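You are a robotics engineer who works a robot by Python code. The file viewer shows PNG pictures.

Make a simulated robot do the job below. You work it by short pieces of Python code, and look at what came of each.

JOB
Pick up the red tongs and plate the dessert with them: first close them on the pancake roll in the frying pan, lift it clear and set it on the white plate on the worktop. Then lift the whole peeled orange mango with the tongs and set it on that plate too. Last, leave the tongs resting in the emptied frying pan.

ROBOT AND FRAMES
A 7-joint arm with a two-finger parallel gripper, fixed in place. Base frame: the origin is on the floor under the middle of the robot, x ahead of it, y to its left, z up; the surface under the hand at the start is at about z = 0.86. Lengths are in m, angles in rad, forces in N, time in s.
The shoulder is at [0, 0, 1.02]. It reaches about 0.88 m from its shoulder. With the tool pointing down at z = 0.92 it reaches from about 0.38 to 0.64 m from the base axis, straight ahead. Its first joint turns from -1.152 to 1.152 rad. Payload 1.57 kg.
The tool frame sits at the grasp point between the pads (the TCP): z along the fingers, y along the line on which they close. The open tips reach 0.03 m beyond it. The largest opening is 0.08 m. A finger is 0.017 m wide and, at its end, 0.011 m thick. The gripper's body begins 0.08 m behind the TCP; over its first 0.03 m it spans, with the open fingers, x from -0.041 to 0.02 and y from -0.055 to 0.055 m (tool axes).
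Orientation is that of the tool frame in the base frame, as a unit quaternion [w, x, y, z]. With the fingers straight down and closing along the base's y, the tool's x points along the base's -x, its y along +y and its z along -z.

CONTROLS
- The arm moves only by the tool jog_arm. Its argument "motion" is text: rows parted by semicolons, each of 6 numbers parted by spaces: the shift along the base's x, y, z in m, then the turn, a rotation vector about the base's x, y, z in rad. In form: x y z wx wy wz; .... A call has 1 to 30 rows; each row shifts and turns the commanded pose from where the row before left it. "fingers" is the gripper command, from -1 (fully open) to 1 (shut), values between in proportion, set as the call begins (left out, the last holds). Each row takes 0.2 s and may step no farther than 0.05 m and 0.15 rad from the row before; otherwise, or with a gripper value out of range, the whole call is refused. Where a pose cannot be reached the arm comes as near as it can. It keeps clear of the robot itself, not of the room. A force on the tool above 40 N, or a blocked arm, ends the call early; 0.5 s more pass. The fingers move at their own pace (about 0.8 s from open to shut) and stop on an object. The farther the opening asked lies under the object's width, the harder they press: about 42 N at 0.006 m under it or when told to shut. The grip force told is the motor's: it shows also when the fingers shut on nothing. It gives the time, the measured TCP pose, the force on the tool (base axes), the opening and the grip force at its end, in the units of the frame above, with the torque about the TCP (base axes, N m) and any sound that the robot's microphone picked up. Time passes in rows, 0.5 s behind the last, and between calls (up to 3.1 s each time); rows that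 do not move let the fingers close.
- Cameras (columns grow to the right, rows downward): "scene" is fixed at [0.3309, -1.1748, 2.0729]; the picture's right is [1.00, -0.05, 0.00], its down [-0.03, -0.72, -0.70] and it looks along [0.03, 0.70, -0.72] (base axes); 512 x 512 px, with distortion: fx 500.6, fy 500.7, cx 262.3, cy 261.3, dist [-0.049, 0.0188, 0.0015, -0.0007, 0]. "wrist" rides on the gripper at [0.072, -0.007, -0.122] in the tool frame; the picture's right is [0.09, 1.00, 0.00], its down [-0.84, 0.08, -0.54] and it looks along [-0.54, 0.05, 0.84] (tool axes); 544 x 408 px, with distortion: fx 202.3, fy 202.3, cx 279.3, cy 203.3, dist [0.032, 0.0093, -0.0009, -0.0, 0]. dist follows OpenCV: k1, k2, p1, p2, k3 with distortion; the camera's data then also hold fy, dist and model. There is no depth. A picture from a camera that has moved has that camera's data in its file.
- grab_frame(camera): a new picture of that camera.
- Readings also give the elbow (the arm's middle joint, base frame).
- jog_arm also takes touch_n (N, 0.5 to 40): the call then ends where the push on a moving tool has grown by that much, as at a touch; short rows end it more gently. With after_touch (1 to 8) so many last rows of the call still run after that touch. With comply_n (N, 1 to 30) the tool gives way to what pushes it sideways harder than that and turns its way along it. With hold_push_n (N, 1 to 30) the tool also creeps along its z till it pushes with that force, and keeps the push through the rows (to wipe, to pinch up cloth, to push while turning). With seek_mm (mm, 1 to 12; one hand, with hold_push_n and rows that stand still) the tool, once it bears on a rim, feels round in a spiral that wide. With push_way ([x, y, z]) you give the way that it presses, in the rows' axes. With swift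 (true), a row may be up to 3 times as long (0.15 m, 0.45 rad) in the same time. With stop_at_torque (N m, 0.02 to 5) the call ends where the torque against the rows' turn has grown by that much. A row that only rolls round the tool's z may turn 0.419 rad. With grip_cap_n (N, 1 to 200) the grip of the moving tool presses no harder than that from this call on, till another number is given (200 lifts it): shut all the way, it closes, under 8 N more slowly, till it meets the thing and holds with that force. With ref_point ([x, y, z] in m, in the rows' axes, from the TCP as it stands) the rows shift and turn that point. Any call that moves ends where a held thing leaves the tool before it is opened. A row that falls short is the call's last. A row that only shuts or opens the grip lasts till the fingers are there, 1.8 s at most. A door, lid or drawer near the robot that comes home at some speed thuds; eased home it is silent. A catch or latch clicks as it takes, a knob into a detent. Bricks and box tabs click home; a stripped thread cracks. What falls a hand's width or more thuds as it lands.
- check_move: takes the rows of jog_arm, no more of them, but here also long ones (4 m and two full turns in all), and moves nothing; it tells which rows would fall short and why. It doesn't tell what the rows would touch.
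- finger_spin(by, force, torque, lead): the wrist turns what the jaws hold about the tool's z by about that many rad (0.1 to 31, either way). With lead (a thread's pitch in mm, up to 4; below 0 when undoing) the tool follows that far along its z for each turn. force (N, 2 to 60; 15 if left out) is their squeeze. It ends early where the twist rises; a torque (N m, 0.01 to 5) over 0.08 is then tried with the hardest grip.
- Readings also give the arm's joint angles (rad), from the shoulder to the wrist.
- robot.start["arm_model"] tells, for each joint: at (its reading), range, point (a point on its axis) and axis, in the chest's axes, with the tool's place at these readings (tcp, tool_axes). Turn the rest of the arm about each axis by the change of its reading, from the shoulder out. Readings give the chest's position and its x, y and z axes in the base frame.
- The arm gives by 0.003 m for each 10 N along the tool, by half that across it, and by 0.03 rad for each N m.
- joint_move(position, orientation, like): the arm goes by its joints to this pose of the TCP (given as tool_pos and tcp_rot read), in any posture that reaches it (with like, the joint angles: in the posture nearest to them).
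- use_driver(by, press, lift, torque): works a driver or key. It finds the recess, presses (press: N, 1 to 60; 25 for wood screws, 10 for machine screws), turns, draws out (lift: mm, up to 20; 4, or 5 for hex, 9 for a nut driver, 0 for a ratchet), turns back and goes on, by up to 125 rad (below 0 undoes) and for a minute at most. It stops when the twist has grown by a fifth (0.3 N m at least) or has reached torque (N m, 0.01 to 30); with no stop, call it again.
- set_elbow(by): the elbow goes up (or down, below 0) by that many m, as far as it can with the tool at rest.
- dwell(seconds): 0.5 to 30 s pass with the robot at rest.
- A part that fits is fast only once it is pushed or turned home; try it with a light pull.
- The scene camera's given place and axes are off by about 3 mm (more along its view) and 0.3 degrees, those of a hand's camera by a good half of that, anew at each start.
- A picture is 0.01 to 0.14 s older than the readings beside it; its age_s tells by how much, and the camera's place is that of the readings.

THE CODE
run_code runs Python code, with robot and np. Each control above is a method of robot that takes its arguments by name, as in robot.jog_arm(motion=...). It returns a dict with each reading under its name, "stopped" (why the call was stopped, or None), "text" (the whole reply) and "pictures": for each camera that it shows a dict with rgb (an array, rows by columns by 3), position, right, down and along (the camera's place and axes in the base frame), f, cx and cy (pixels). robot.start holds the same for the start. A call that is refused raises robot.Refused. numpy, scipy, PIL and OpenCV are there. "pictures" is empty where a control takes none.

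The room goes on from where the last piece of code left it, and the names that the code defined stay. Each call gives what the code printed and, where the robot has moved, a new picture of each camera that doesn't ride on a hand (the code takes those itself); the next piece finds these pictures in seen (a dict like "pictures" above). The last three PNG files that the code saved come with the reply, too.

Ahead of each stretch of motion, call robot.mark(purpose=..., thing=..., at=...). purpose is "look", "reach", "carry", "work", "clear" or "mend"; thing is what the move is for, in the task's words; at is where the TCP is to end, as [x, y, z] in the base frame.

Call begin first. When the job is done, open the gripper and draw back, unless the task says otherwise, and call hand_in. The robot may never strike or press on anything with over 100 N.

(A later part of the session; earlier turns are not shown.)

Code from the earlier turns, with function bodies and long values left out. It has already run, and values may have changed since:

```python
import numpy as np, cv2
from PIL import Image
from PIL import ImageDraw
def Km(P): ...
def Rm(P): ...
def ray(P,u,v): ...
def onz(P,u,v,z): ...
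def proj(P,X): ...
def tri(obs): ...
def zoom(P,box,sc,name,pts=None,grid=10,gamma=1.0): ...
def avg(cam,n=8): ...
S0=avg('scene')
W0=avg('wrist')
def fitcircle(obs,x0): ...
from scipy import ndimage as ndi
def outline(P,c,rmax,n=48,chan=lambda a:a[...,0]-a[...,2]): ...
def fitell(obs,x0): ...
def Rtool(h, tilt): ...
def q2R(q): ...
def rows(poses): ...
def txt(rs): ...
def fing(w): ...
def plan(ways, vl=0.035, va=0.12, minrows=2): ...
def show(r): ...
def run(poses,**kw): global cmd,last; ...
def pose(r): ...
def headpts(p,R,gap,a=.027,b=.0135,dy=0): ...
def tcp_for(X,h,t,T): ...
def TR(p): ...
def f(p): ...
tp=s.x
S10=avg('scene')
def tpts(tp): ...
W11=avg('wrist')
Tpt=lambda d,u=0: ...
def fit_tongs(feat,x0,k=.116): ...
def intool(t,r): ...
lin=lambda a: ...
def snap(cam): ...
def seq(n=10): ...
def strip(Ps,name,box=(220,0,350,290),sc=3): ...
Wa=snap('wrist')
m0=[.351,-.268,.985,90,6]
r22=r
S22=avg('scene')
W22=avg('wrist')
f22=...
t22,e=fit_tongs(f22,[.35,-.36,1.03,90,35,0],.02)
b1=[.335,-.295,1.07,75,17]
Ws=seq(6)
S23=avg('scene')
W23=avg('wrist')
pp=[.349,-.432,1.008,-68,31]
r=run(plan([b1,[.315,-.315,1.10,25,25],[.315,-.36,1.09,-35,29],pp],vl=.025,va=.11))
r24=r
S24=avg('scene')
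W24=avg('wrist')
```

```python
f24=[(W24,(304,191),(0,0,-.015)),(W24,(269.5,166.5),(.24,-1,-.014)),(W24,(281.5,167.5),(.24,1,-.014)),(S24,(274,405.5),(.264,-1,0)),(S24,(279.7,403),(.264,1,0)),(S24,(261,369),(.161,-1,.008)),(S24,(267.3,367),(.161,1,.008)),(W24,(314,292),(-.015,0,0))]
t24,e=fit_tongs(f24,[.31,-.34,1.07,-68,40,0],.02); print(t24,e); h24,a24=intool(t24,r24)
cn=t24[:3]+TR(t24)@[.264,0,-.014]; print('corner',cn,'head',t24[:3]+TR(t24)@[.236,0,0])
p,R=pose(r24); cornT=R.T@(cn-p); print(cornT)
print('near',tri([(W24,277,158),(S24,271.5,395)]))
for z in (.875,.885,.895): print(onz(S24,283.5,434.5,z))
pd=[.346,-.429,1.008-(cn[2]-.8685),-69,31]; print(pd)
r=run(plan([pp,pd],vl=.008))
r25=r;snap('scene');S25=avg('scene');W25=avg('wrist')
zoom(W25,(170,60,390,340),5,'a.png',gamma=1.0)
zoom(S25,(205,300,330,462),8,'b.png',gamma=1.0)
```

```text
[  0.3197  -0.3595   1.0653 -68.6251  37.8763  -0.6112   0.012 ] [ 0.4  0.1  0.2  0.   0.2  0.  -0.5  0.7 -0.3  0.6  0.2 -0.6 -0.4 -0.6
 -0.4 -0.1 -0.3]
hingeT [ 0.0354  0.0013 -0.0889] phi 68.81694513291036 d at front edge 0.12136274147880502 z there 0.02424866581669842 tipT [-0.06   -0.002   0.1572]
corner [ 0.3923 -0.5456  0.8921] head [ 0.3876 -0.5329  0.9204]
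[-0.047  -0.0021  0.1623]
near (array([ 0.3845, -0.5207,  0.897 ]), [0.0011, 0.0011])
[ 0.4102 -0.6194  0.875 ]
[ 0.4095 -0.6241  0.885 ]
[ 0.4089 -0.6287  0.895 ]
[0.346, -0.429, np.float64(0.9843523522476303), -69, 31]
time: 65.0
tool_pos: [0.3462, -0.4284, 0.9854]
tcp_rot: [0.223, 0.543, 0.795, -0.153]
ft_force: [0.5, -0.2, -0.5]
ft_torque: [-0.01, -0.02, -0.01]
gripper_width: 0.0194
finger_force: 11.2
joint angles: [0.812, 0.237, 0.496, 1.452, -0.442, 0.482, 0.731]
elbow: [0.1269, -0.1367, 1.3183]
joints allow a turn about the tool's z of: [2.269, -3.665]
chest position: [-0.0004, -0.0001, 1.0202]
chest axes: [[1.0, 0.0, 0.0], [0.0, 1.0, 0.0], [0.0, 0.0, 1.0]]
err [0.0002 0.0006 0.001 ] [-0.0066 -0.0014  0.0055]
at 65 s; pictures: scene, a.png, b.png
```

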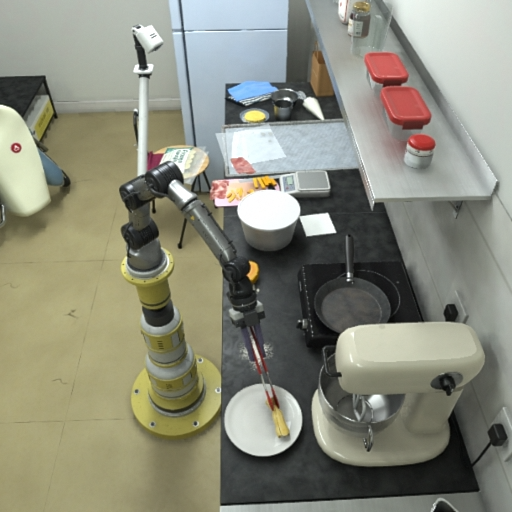

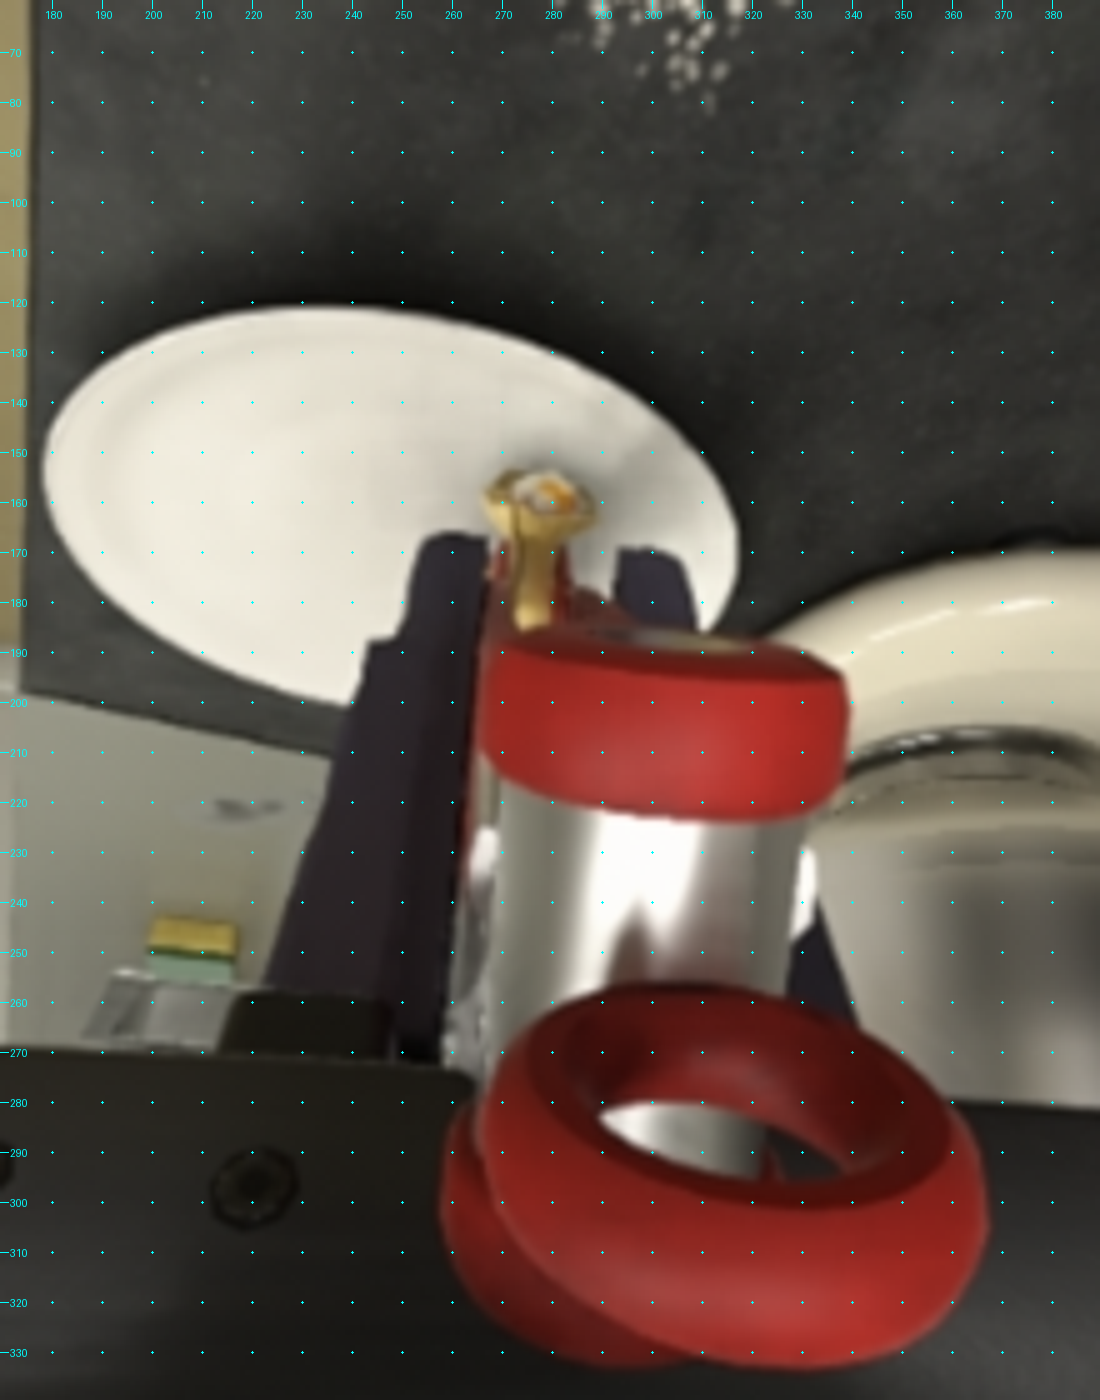

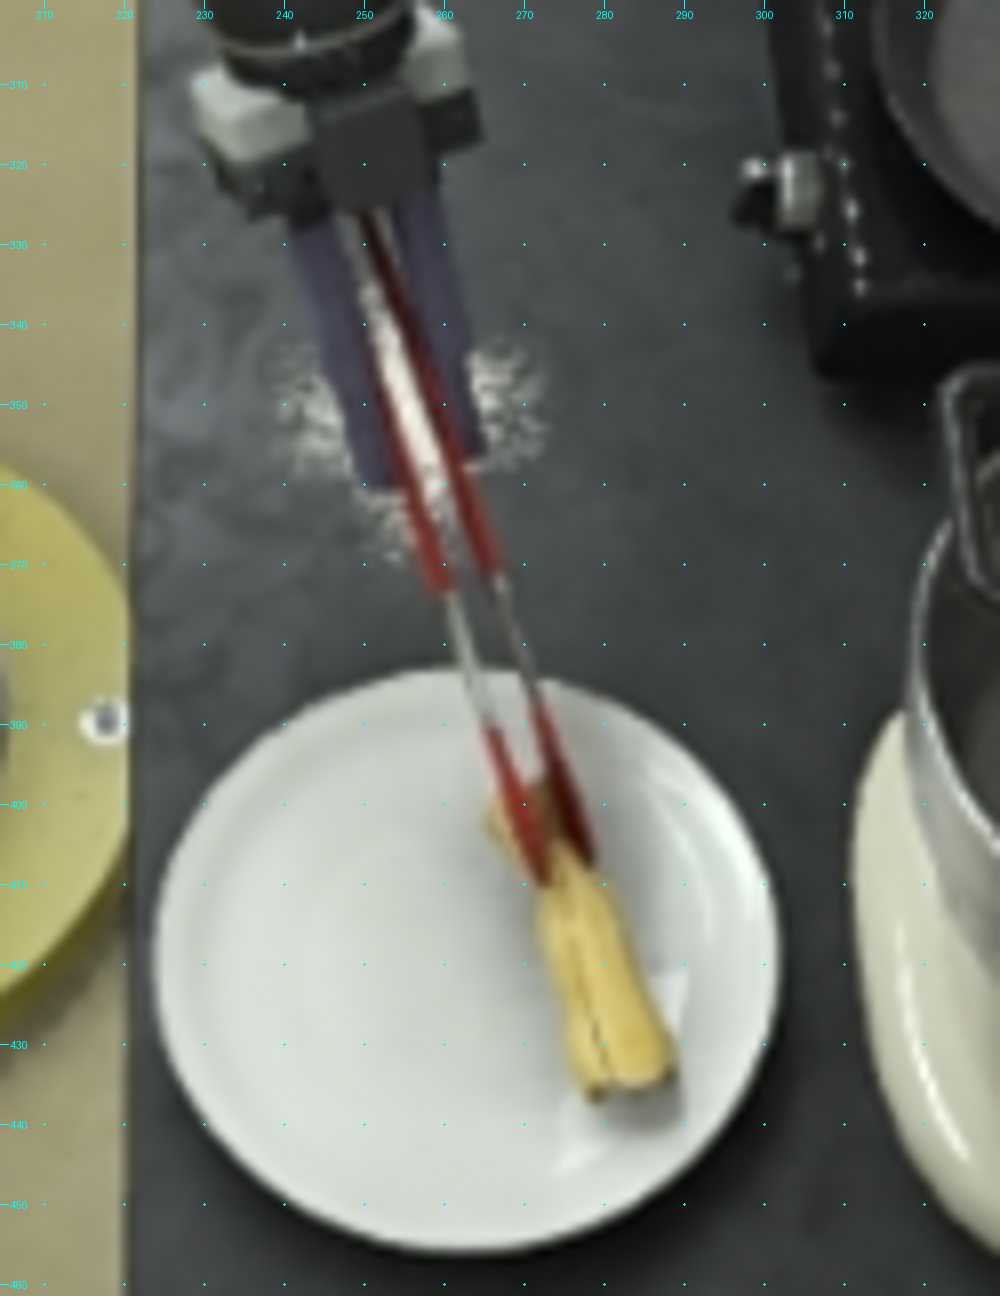

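```python
pd=[float(v) for v in pd]
P=(np.array(pd[:3]),Rtool(*pd[3:]))
u1=[.340,-.410,1.04,-70,30]
robot.mark(purpose='clear',thing='pancake roll',at=u1[:3])
r=run([P,P],fingers=fing(.038))
Wa=snap('wrist')
if not r['stopped'] and r['gripper_width']>.033:
    r=run(plan([pd,u1],vl=.018))
r26=r;snap('scene');S26=avg('scene');W26=avg('wrist')
strip([Wa,W26],'a.png',box=(170,60,390,340),sc=4)
zoom(S26,(205,240,330,462),6,'b.png',gamma=1.0)
```

```text
time: 66.0
tool_pos: [0.3455, -0.4294, 0.985]
tcp_rot: [0.221, 0.544, 0.795, -0.152]
ft_force: [0.6, -0.5, -0.6]
mean force: [-0.05, 0.31, -0.9]
ft_torque: [0.06, 0.0, 0.02]
gripper_width: 0.0363
finger_force: 2.1
joint angles: [0.815, 0.244, 0.49, 1.45, -0.428, 0.487, 0.716]
elbow: [0.1299, -0.1399, 1.3159]
joints allow a turn about the tool's z of: [2.269, -3.665]
chest position: [-0.0004, -0.0001, 1.0202]
chest axes: [[1.0, 0.0, 0.0], [0.0, 1.0, 0.0], [0.0, 0.0, 1.0]]
err [-0.0005 -0.0004  0.0006] [-0.0024  0.0004  0.0037]
time: 67.5
tool_pos: [0.3401, -0.4088, 1.0391]
tcp_rot: [0.216, 0.553, 0.791, -0.149]
ft_force: [-0.4, 1.0, -1.3]
ft_torque: [0.04, 0.01, -0.01]
gripper_width: 0.0363
finger_force: 2.1
joint angles: [0.792, 0.168, 0.426, 1.464, -0.361, 0.625, 0.67]
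elbow: [0.1141, -0.1116, 1.34]
joints allow a turn about the tool's z of: [2.269, -3.665]
chest position: [-0.0004, -0.0001, 1.0202]
chest axes: [[1.0, 0.0, 0.0], [0.0, 1.0, 0.0], [0.0, 0.0, 1.0]]
err [ 0.0001  0.0012 -0.0009] [-0.0058 -0.0055  0.0023]
at 68 s; pictures: scene, a.png, b.png
```

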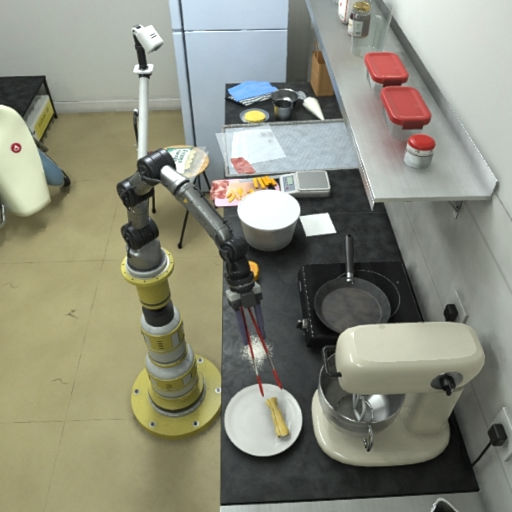

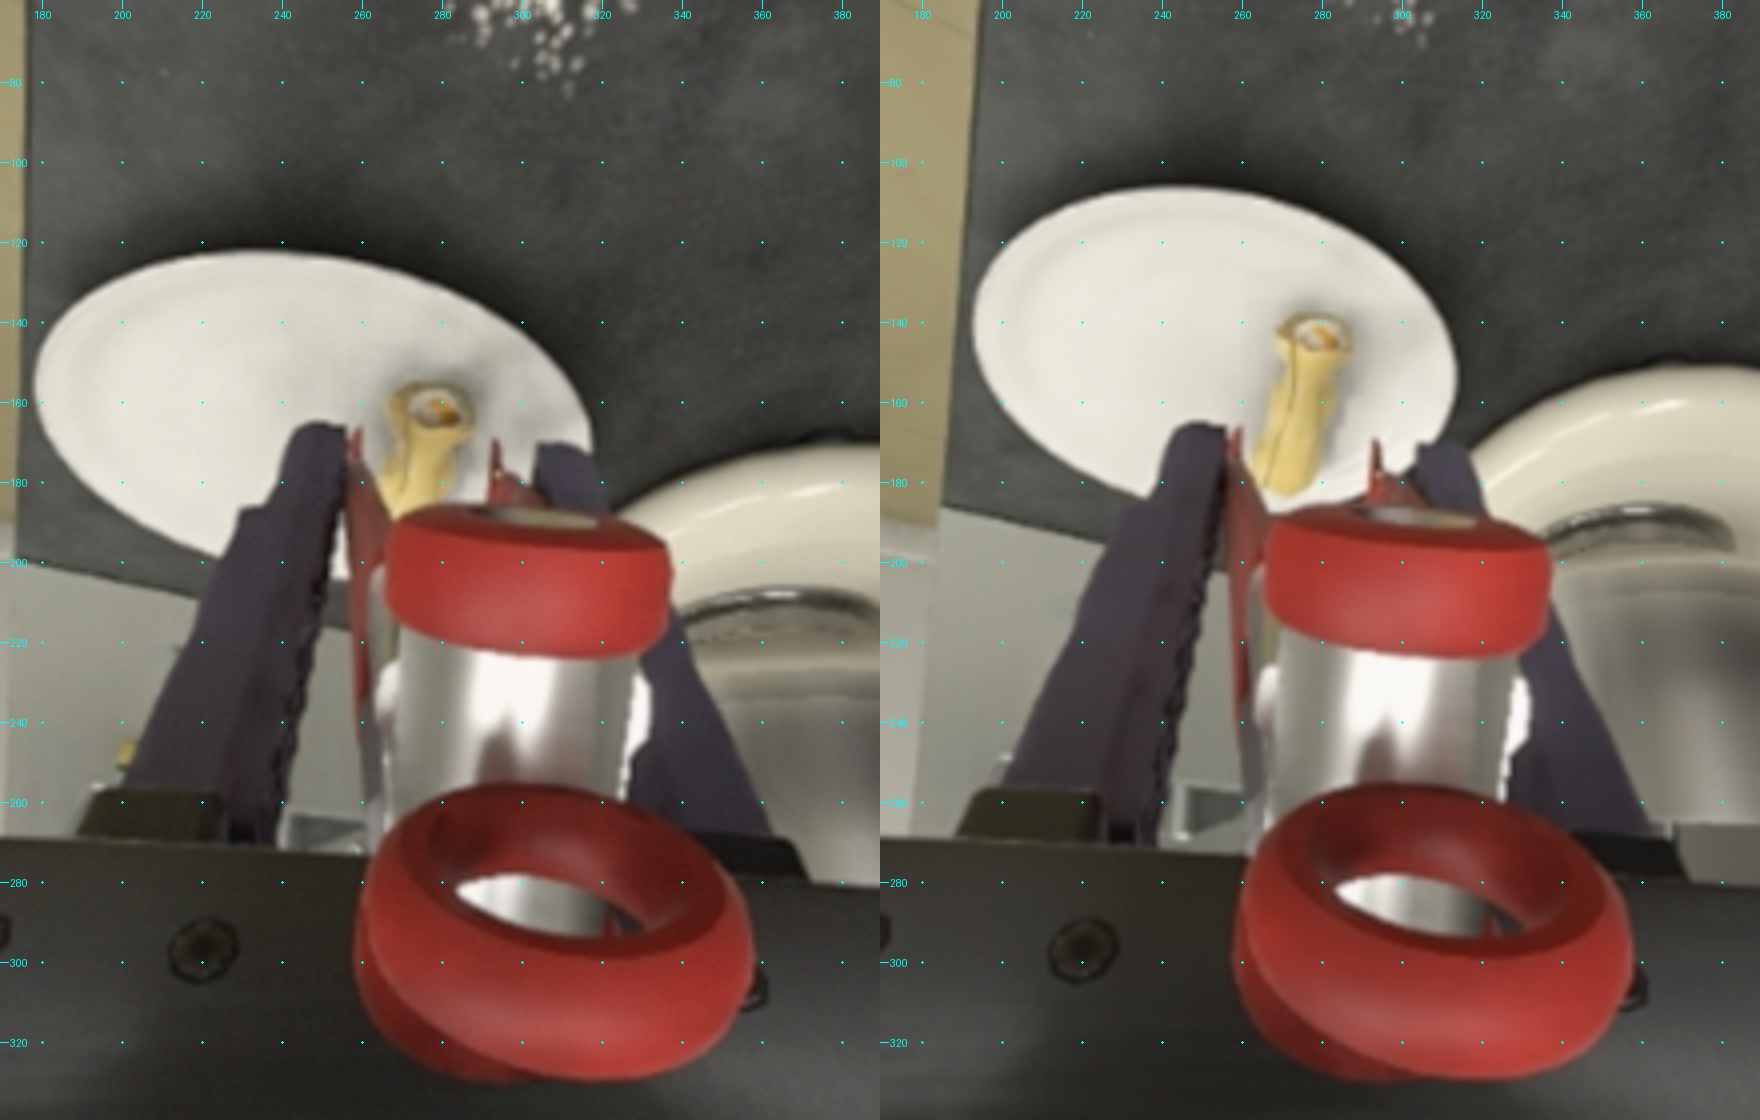

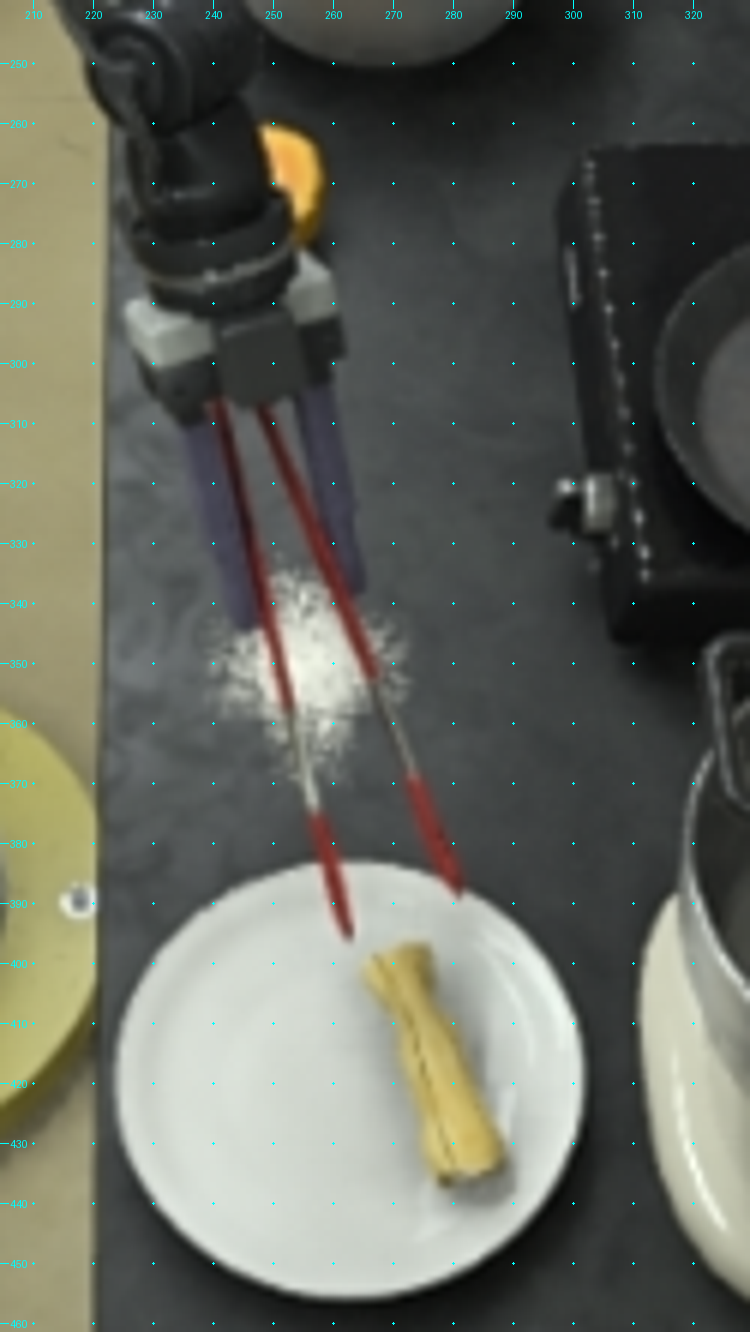

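```python
m1=[.339,.016,1.066,-88,12]
robot.mark(purpose='reach',thing='mango',at=[.339,.018,1.01])
pl=plan([u1,[.342,-.20,1.085,-80,19],m1],vl=.036,va=.1)
print(min((q+Q@cornT)[2] for q,Q in pl))
r=run(pl)
r27=r;snap('scene');S27=avg('scene',12);W27=avg('wrist',12)
zoom(W27,(170,20,390,240),6,'a.png',gamma=.9)
zoom(S27,(215,200,285,295),14,'b.png',gamma=1.0)
zoom(W27,(240,120,320,195),14,'c.png',gamma=.9)
```

```text
0.9170191136463326
time: 70.7
tool_pos: [0.3373, 0.0149, 1.0644]
tcp_rot: [0.077, 0.689, 0.717, -0.073]
ft_force: [0.5, 0.8, -1.2]
ft_torque: [0.02, 0.0, 0.03]
gripper_width: 0.0363
finger_force: 2.5
joint angles: [-0.182, -0.108, 0.417, 1.674, -0.227, 1.197, 1.799]
elbow: [0.0622, 0.0124, 1.3719]
joints allow a turn about the tool's z of: [1.222, -4.712]
chest position: [-0.0004, -0.0001, 1.0202]
chest axes: [[1.0, 0.0, 0.0], [0.0, 1.0, 0.0], [0.0, 0.0, 1.0]]
err [-0.0017 -0.0011 -0.0016] [-0.0031 -0.0015  0.0051]
at 71 s; pictures: scene, a.png, b.png, c.png
```

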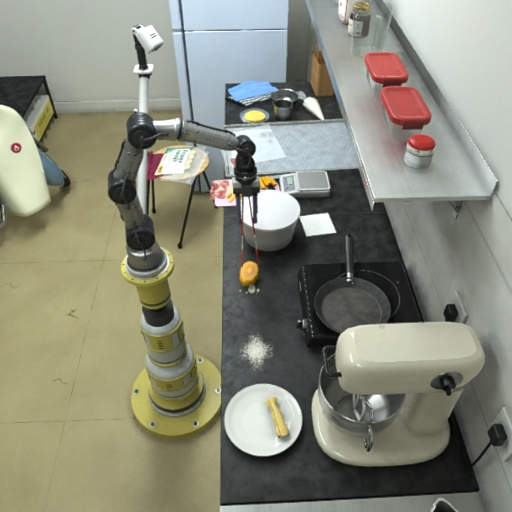

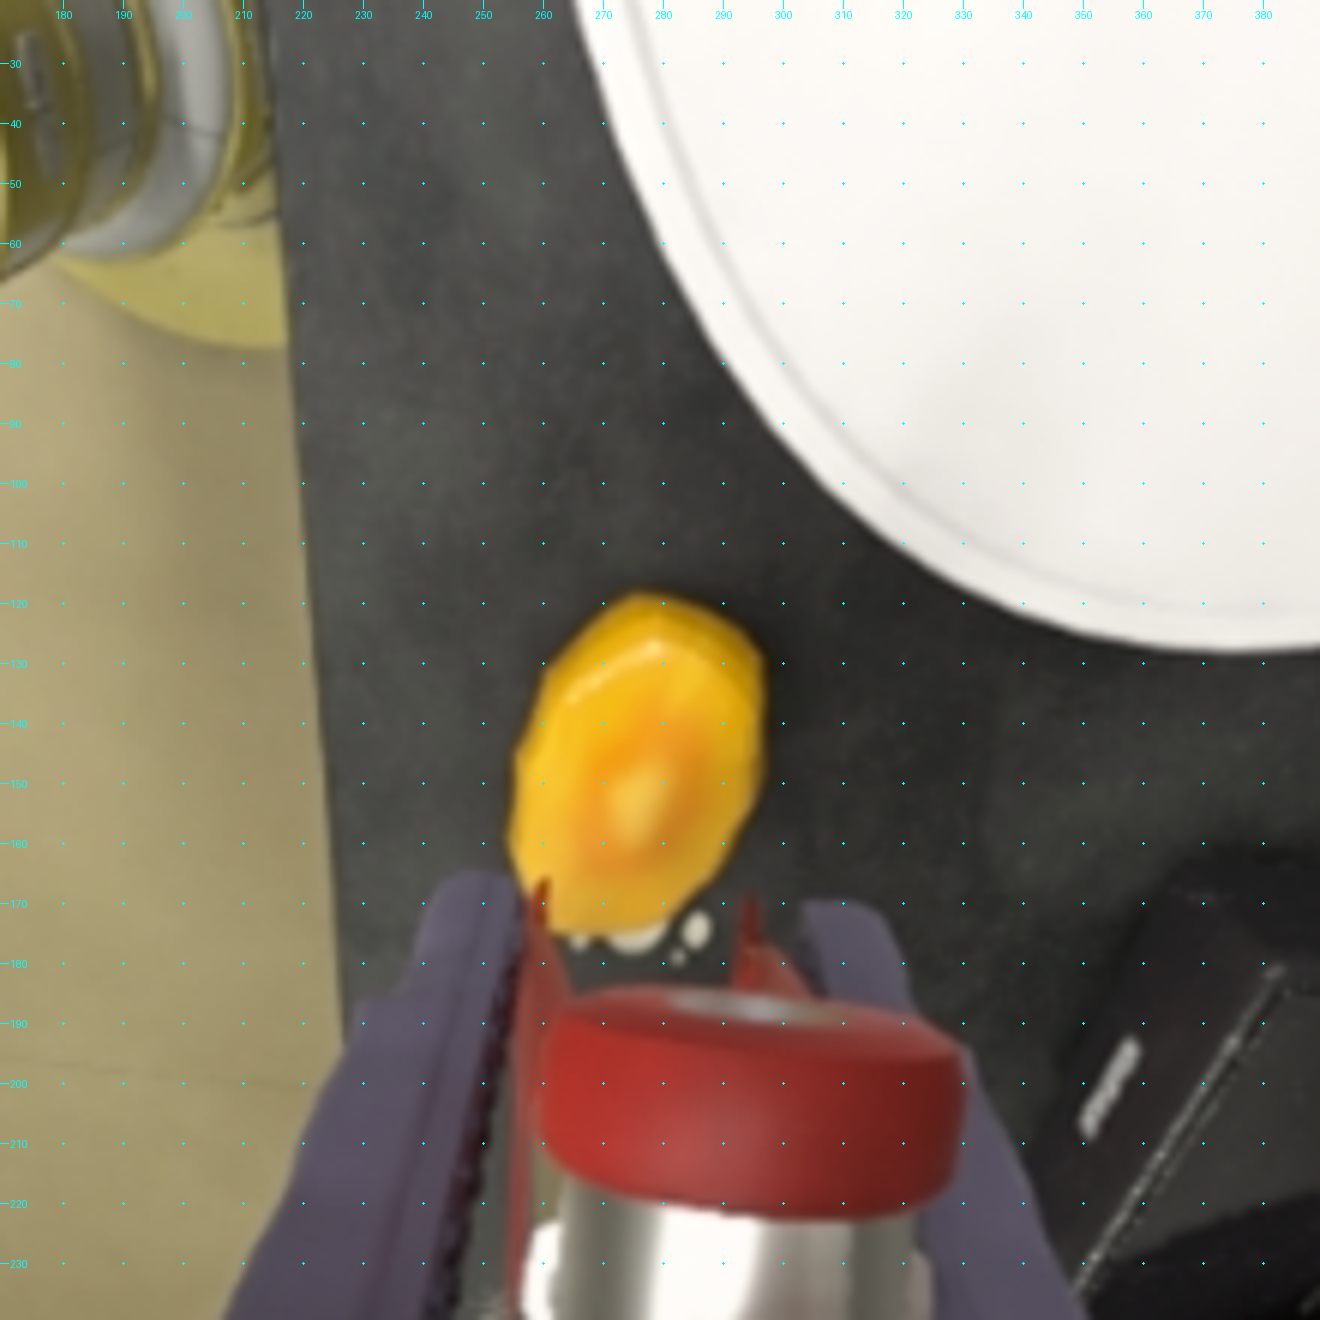

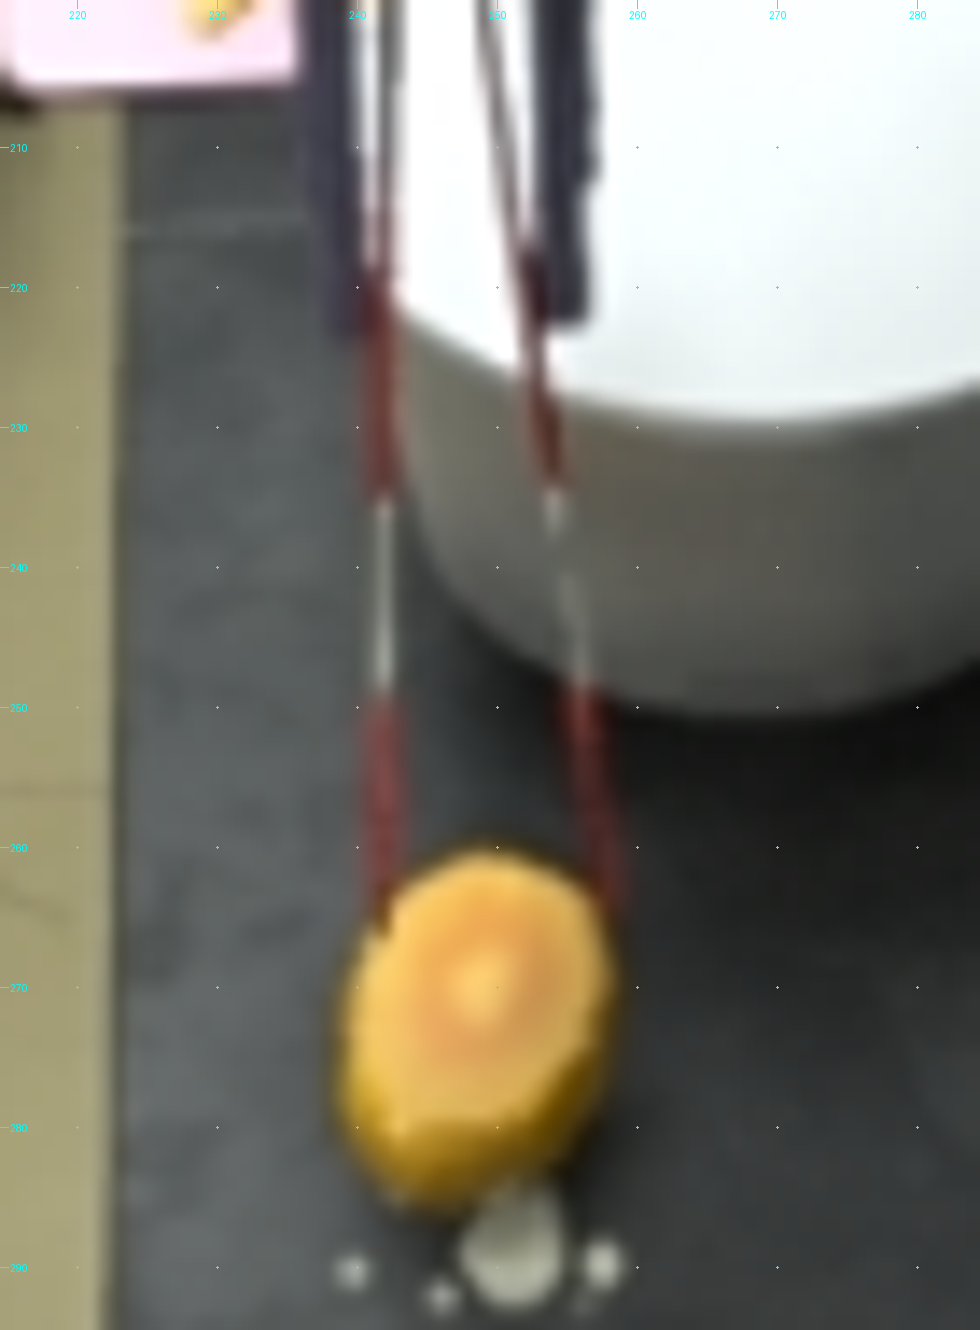

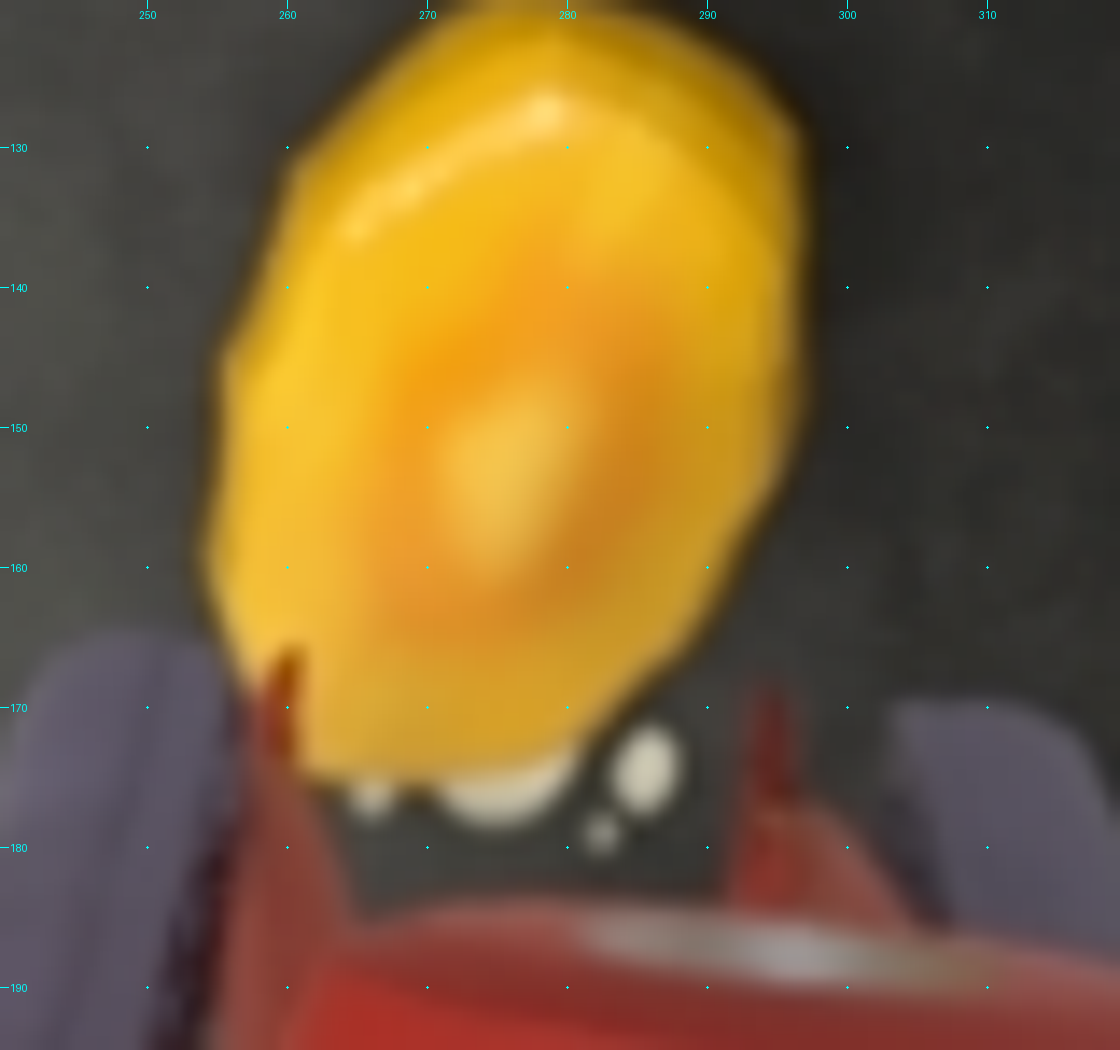

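```python
def outline2(P,c,rmax,n=90):
    L=lin(P['rgb']); a=L[...,0]-L[...,2]; out=[]
    for t in np.linspace(0,2*np.pi,n,endpoint=False):
        r=np.arange(0,rmax,.1); u=c[0]+r*np.cos(t); v=c[1]+r*np.sin(t)
        p=ndi.map_coordinates(a,[v,u],order=1); q=ndi.map_coordinates(L[...,0],[v,u],order=1)
        i=np.argmax(p<.04)
        if i==0: continue
        k=max(i-22,0); hi=q[k]; lo=q[min(i+15,len(p)-1)]
        if lo>.12: q=p;hi=q[k];lo=0
        j=k+np.argmax(q[k:]<(hi+lo)/2); out.append((u[j],v[j]))
    return out
oW=outline2(W27,(276,148),40); oS=outline2(S27,(248.3,273),20)
el,sd=fitell([(W27,*q) for q in oW]+[(S27,*q) for q in oS],[.34,-.06,.875,.045,.03,.018,1.2]); print(el,np.degrees(el[6]),sd)
print('top spot',tri([(W27,275.5,153),(S27,249,270)]), 'drop',tri([(W27,285.7,174.3),(S27,257.5,289.8)]))
X=np.array([onz(W27,*q,.878)[:2] for q in oW])
M=cv2.moments((X*1000).astype(np.float32)); cen=np.array([M['m10'],M['m01']])/M['m00']/1000; print('centroid',cen)
for h in range(-125,-90,4):
    a=np.array([np.cos(np.radians(h)),np.sin(np.radians(h))]); n=np.array([-a[1],a[0]])
    s=(X-cen)@a; w=(X-cen)@n; k=.116*np.cos(np.radians(57))
    print(h,'width %.4f len %.4f'%(np.ptp(w),np.ptp(s)),'mid %.4f'%((w.max()+w.min())/2),'contacts s %.3f %.3f'%(s[np.argmax(w-k*s)],s[np.argmax(-w-k*s)]))
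wb2=[(W27,*q) for q in [(265.3,20),(272,43),(283,68),(300,94),(320,111.5),(345,123.7),(375,128)]]
print(fitcircle(wb2+[(S27,250,226),(S27,268,229.8),(S27,284,226.5),(S0,237,210),(S0,300,209)],[.4,.1,1.0,.1]))
f27=[(W27,(296,187.5),(0,0,-.015)),(W27,(260.3,165.7),(.24,-1,-.014)),(W27,(294.7,168.3),(.24,1,-.014)),(S27,(241.7,266.5),(.264,-1,0)),(S27,(258,265),(.264,1,0)),(S27,(241.8,235),(.161,-1,.008)),(S27,(253.8,234.3),(.161,1,.008))]
t27,e=fit_tongs(f27,[.34,.07,1.14,-88,57,0],.08); print(t27,e); intool(t27,r27)
cn=t27[:3]+TR(t27)@[.264,0,-.014]; print('corner',cn); p,R=pose(r27); print(R.T@(cn-p))
zoom(W27,(240,110,320,190),12,'a.png',pts=oW)
im=Image.new('RGB',(700,700),'white');d=ImageDraw.Draw(im)
for q in (X-cen)*6000: d.ellipse([350+q[0]-2,350-q[1]-2,350+q[0]+2,350-q[1]+2],fill='black')
im.save('b.png')
print(np.round(lin(W27['rgb'][169:173,255:265,1]),2));print(np.round(lin(W27['rgb'][171:175,290:299,0])-lin(W27['rgb'][171:175,290:299,1]),3))
```

```text
[ 0.3368 -0.0631  0.8754  0.0549  0.0313  0.0112  1.4101] 80.7940434145477 0.004650806320753196
top spot (array([ 0.3388, -0.0602,  0.8849]), [0.001, 0.001]) drop (array([ 0.3643, -0.1209,  0.8554]), [0.0006, 0.0006])
centroid [ 0.3362 -0.0624]
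-125 width 0.0761 len 0.1098 mid 0.0001 contacts s 0.031 -0.028
-121 width 0.0729 len 0.1109 mid -0.0006 contacts s 0.007 -0.015
-117 width 0.0698 len 0.1116 mid -0.0010 contacts s 0.006 -0.017
-113 width 0.0679 len 0.1117 mid -0.0007 contacts s 0.009 -0.020
-109 width 0.0658 len 0.1116 mid -0.0003 contacts s 0.005 -0.022
-105 width 0.0641 len 0.1112 mid -0.0001 contacts s -0.008 -0.022
-101 width 0.0642 len 0.1104 mid -0.0000 contacts s -0.008 -0.002
-97 width 0.0645 len 0.1094 mid 0.0003 contacts s -0.011 -0.004
-93 width 0.0647 len 0.1080 mid 0.0007 contacts s -0.013 -0.006
(array([0.413 , 0.1406, 0.9745, 0.1074]), np.float64(0.002071958096698648))
[  0.3343   0.0683   1.1418 -86.7254  56.5211   0.1305   0.0775] [ 0.   0.  -0.   0.   0.  -0.1 -0.   0.1 -0.1  0.2  0.2 -0.1 -0.1 -0.2
  0.1]
hingeT [ 0.0359 -0.0007 -0.0869] phi 68.70622878634192 d at front edge 0.12227336603343415 z there 0.027017217613464387 tipT [-0.06    0.0015  0.1591]
corner [ 0.342  -0.0655  0.9138]
[-0.0469  0.0013  0.1641]
[[0.06 0.04 0.08 0.11 0.05 0.05 0.18 0.36 0.38 0.37]
 [0.06 0.03 0.04 0.05 0.04 0.06 0.2  0.36 0.37 0.36]
 [0.05 0.03 0.03 0.04 0.03 0.05 0.2  0.35 0.36 0.36]
 [0.05 0.03 0.03 0.04 0.03 0.04 0.17 0.34 0.36 0.36]]
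[[0.003 0.006 0.018 0.043 0.061 0.055 0.037 0.016 0.004]
 [0.003 0.007 0.019 0.048 0.067 0.064 0.045 0.018 0.005]
 [0.003 0.007 0.022 0.049 0.071 0.068 0.049 0.02  0.007]
 [0.003 0.008 0.024 0.05  0.071 0.068 0.05  0.021 0.006]]
at 71 s; pictures: a.png, b.png
```

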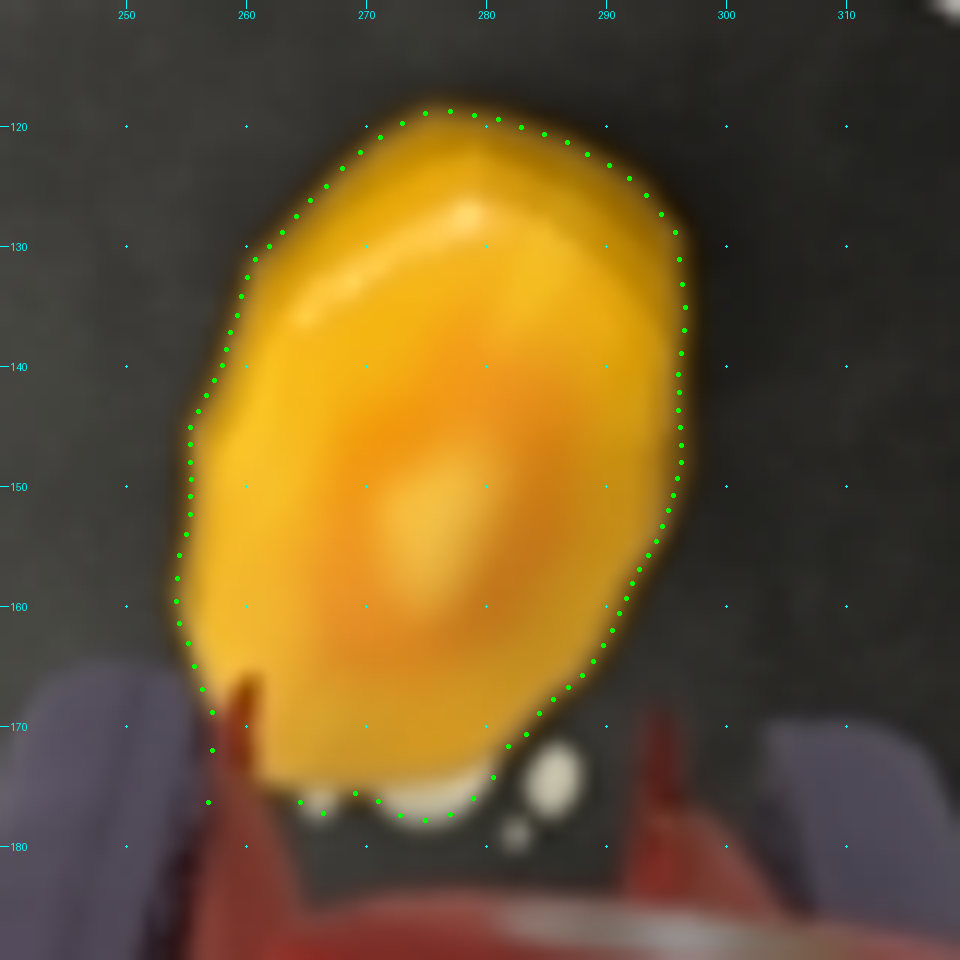

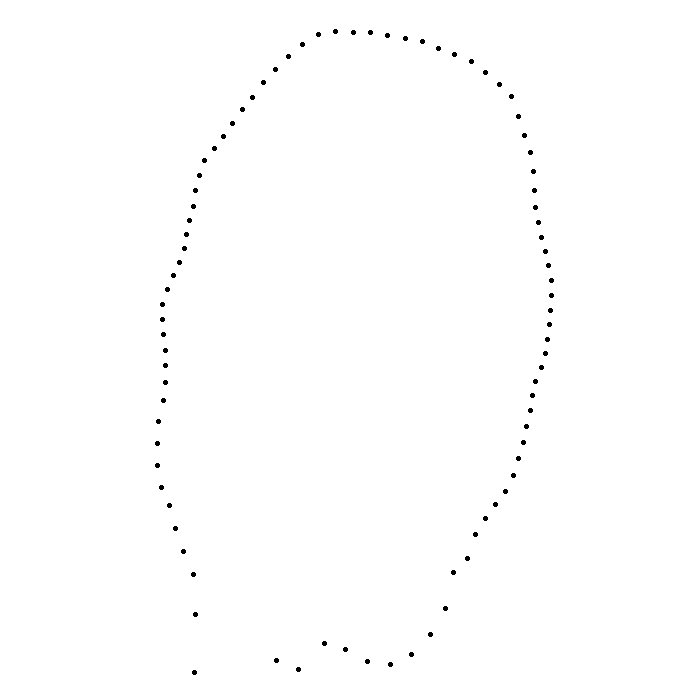

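```python
cornT=np.array([-.047,.0013,.164]); axT=np.array([-np.cos(np.radians(68.7)),0,np.sin(np.radians(68.7))])
hm=-101;tm=11; am=np.array([np.cos(np.radians(hm)),np.sin(np.radians(hm)),0]); cm=np.array([.3365,-.062,.861])
mg=[float(v) for v in tcp_for(cm-.013*am,hm,tm,cornT)]
axW=Rtool(hm,tm)@axT
m2=[float(v) for v in np.array(mg[:3])-.036*axW]+[hm,tm]; print(mg,m2)
r=run(plan([m1,m2],vl=.012,va=.07),fingers=fing(.0415))
r28=r;snap('scene');S28=avg('scene',12);W28=avg('wrist',12)
zoom(S28,(215,200,285,295),14,'b.png',gamma=1.0)
zoom(W28,(240,120,320,195),14,'c.png',gamma=.9)
```

```text
[0.35247858047221053, 0.02701576632123344, 1.0130188353027192, -101.0, 11.0] [0.3561491129309206, 0.045899018822439824, 1.043448261298706, -101, 11]
time: 72.3
tool_pos: [0.3549, 0.046, 1.042]
tcp_rot: [0.061, 0.767, 0.635, -0.076]
ft_force: [1.0, -0.3, 0.1]
ft_torque: [0.04, 0.01, -0.01]
gripper_width: 0.0418
finger_force: 2.1
joint angles: [-0.237, -0.007, 0.431, 1.602, -0.19, 1.204, 2.072]
elbow: [0.0989, 0.0222, 1.361]
joints allow a turn about the tool's z of: [0.873, -5.061]
chest position: [-0.0004, -0.0001, 1.0202]
chest axes: [[1.0, 0.0, 0.0], [0.0, 1.0, 0.0], [0.0, 0.0, 1.0]]
err [-0.0012  0.0001 -0.0014] [-0.0025  0.0035  0.004 ]
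at 72 s; pictures: scene, b.png, c.png
```

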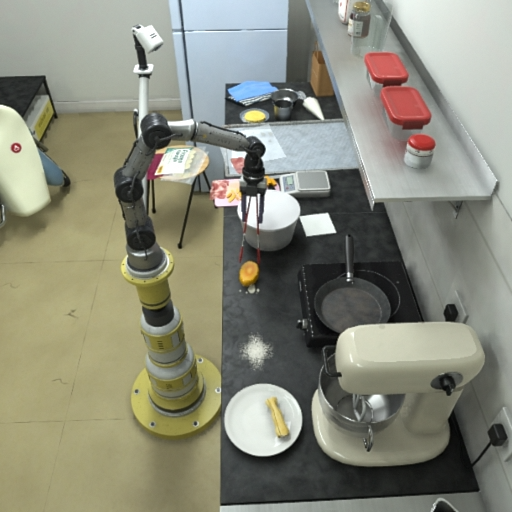

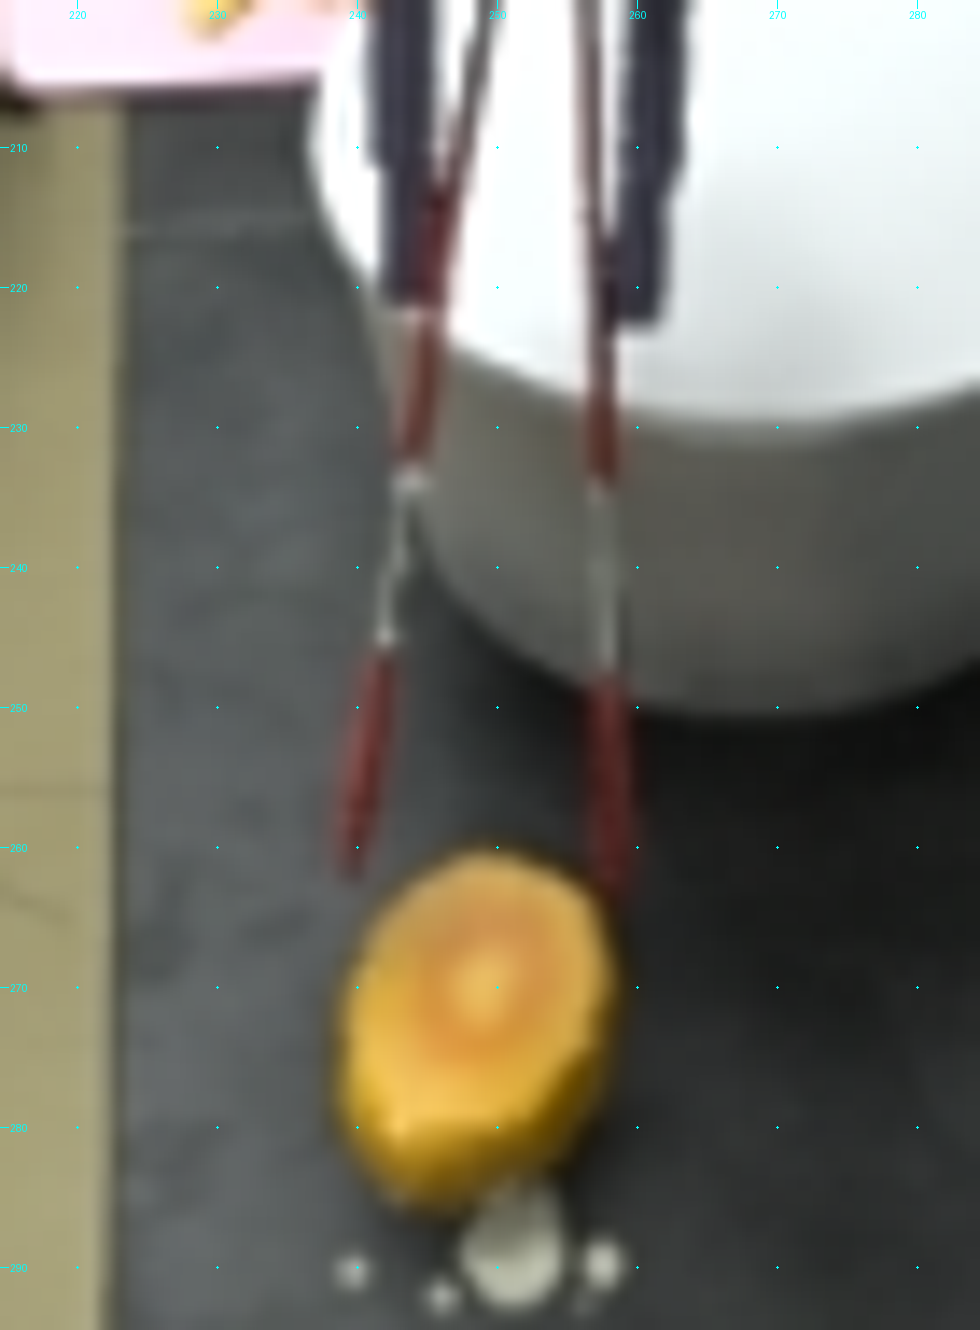

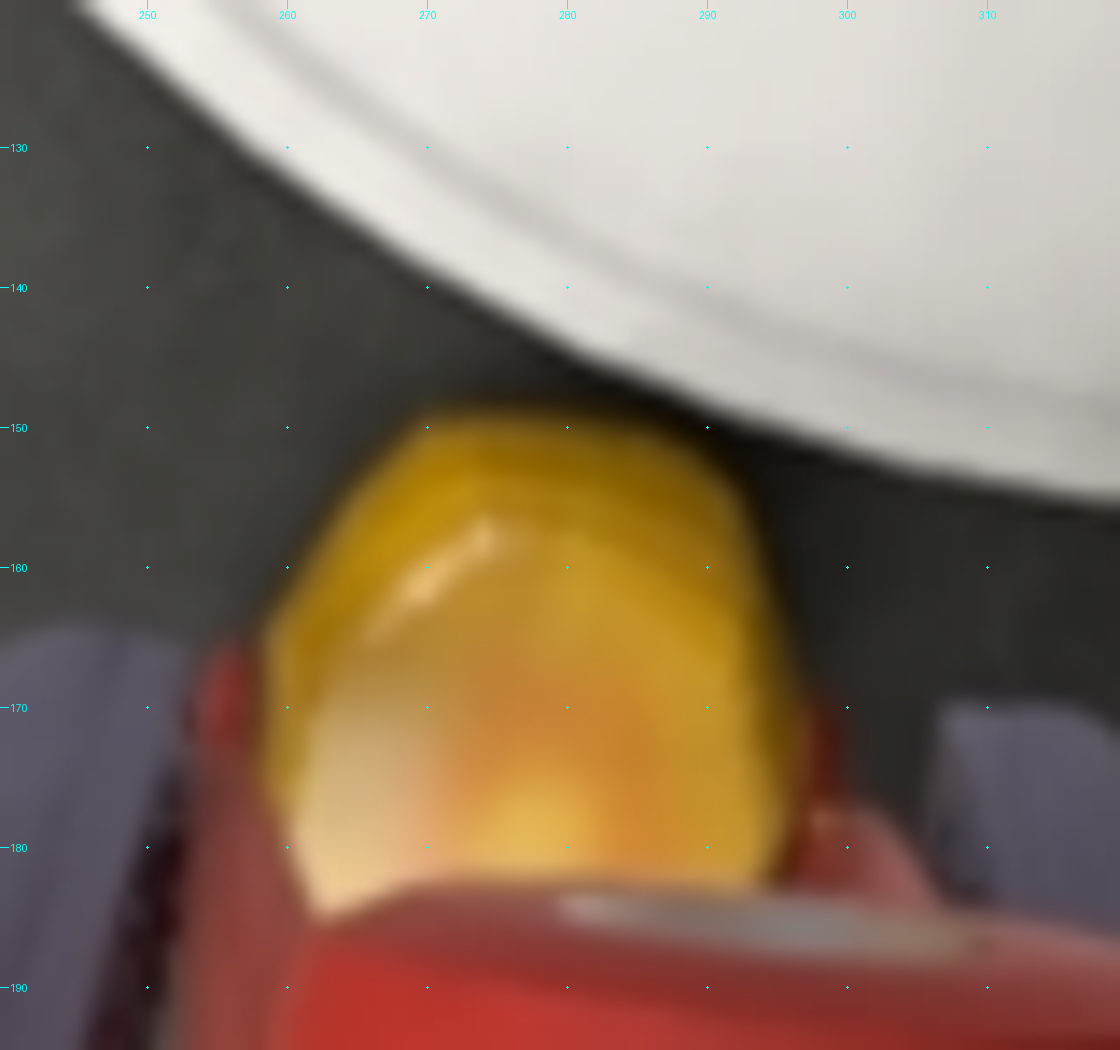

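```python
def redc(P,v,u0,u1):
    L=lin(P['rgb'][v,u0:u1]); a=np.clip(L[:,0]-1.6*L[:,1],0,None); return (a*np.arange(u0,u1)).sum()/a.sum()
def dist3(P,uvL,uvR,t,d):
    c=t[:3]+TR(t)@[d,0,0]; dep=(c-P['position'])@P['along']
    A=ray(P,*uvL)[1];B=ray(P,*uvR)[1]; A=A/(A@P['along'])*dep;B=B/(B@P['along'])*dep
    n=TR(t)[:,1]; return abs((A-B)@n)
f28=[(W28,(295.5,185.7),(0,0,-.015)),(W28,(256.3,165.3),(.24,-1,-.014)),(W28,(298,168.7),(.24,1,-.014)),(S28,(239.4,262.5),(.264,-1,0)),(S28,(258,265),(.264,1,0)),(S28,(244,232.7),(.161,-1,.008)),(S28,(257.5,234.3),(.161,1,.008))]
t28,e=fit_tongs(f28,[.36,.1,1.12,-101,57,0],.1); print(t28,e); intool(t28,r28)
cn=t28[:3]+TR(t28)@[.264,0,-.014]; print('corner',cn); p,R=pose(r28); print(R.T@(cn-p))
t0=np.array([.4168,-.178,.872,-98.6,0,0])
for nm,P,t,(vl,a,b),(vr,c,d) in [('open',S0,t0,(364,252,262),(366,275,285)),('27',S27,t27,(256,238,246),(255,252,261)),('28',S28,t28,(254,236,246),(256,254,263))]:
    ul,ur=redc(P,vl,a,b),redc(P,vr,c,d); print(nm,ul,ur,dist3(P,(ul,vl),(ur,vr),t,.236))
f11=[(W11,(276,29.5),(.02,-1,.011)),(W11,(330,37.5),(.02,1,.011)),(W11,(248.5,213.7),(.161,-1,.011)),(W11,(299.7,218.7),(.161,1,.011)),(W11,(245,244),(.256,-1,.013)),(W11,(294.7,248.3),(.256,1,.013)),(S10,(270,335.7),(0,0,.015))]
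t11,e=fit_tongs(f11,tp); print(t11,e)
```

```text
[   0.3648    0.096     1.119  -100.1845   57.4494    0.0694    0.0989] [ 0.1  0.   0.   0.  -0.  -0.  -0.2  0.3  0.2 -0.1 -0.1  0.  -0.3 -0.2
  0. ]
hingeT [ 0.035   0.0002 -0.0855] phi 68.6282057521264 d at front edge 0.11947581454165455 z there 0.02579899889241731 tipT [-0.0612  0.0023  0.1604]
corner [ 0.3418 -0.0322  0.889 ]
[-0.0481  0.0022  0.1655]
open 256.7498623187147 279.5668353707221 0.06373800315805458
27 241.9564561785953 256.6233978347478 0.04640700812836816
28 240.56675804033793 258.1710550870556 0.05725289067202853
[  0.4005  -0.3201   0.8722  10.7639 -34.2591   0.9062   0.1119] [ 0.3  0.  -0.6 -0.3  0.6  0.3 -0.4 -0.1 -0.6 -0.1  0.4 -0.1 -0.2 -0.2
  0.5]
at 72 s; pictures: none, as the robot has not moved
```

```python
strip([W24,W26,W27,W28],'a.png',box=(245,155,375,345),sc=3)
def redmask(P):
    L=lin(P['rgb']); return (L[...,0]>3*L[...,1]+.005)
for nm,P in [('24',W24),('26',W26),('27',W27),('28',W28)]:
    m=redmask(P); sub=m[250:345,250:380]; ys,xs=np.nonzero(sub)
    sub2=m[190:228,280:360]; y2,x2=np.nonzero(sub2)
    print(nm,'ring u',xs.min()+250,xs.max()+250,'v',ys.min()+250,ys.max()+250,'area',ndi.binary_fill_holes(sub).sum(),'cap right',x2.max()+280,'bottom',y2.max()+190)
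```

```text
24 ring u 257 366 v 260 340 area 6982 cap right 339 bottom 227
26 ring u 258 358 v 255 330 area 6226 cap right 337 bottom 224
27 ring u 250 346 v 253 328 area 5865 cap right 330 bottom 222
28 ring u 250 341 v 250 323 area 5501 cap right 328 bottom 220
at 72 s; pictures: a.png
```

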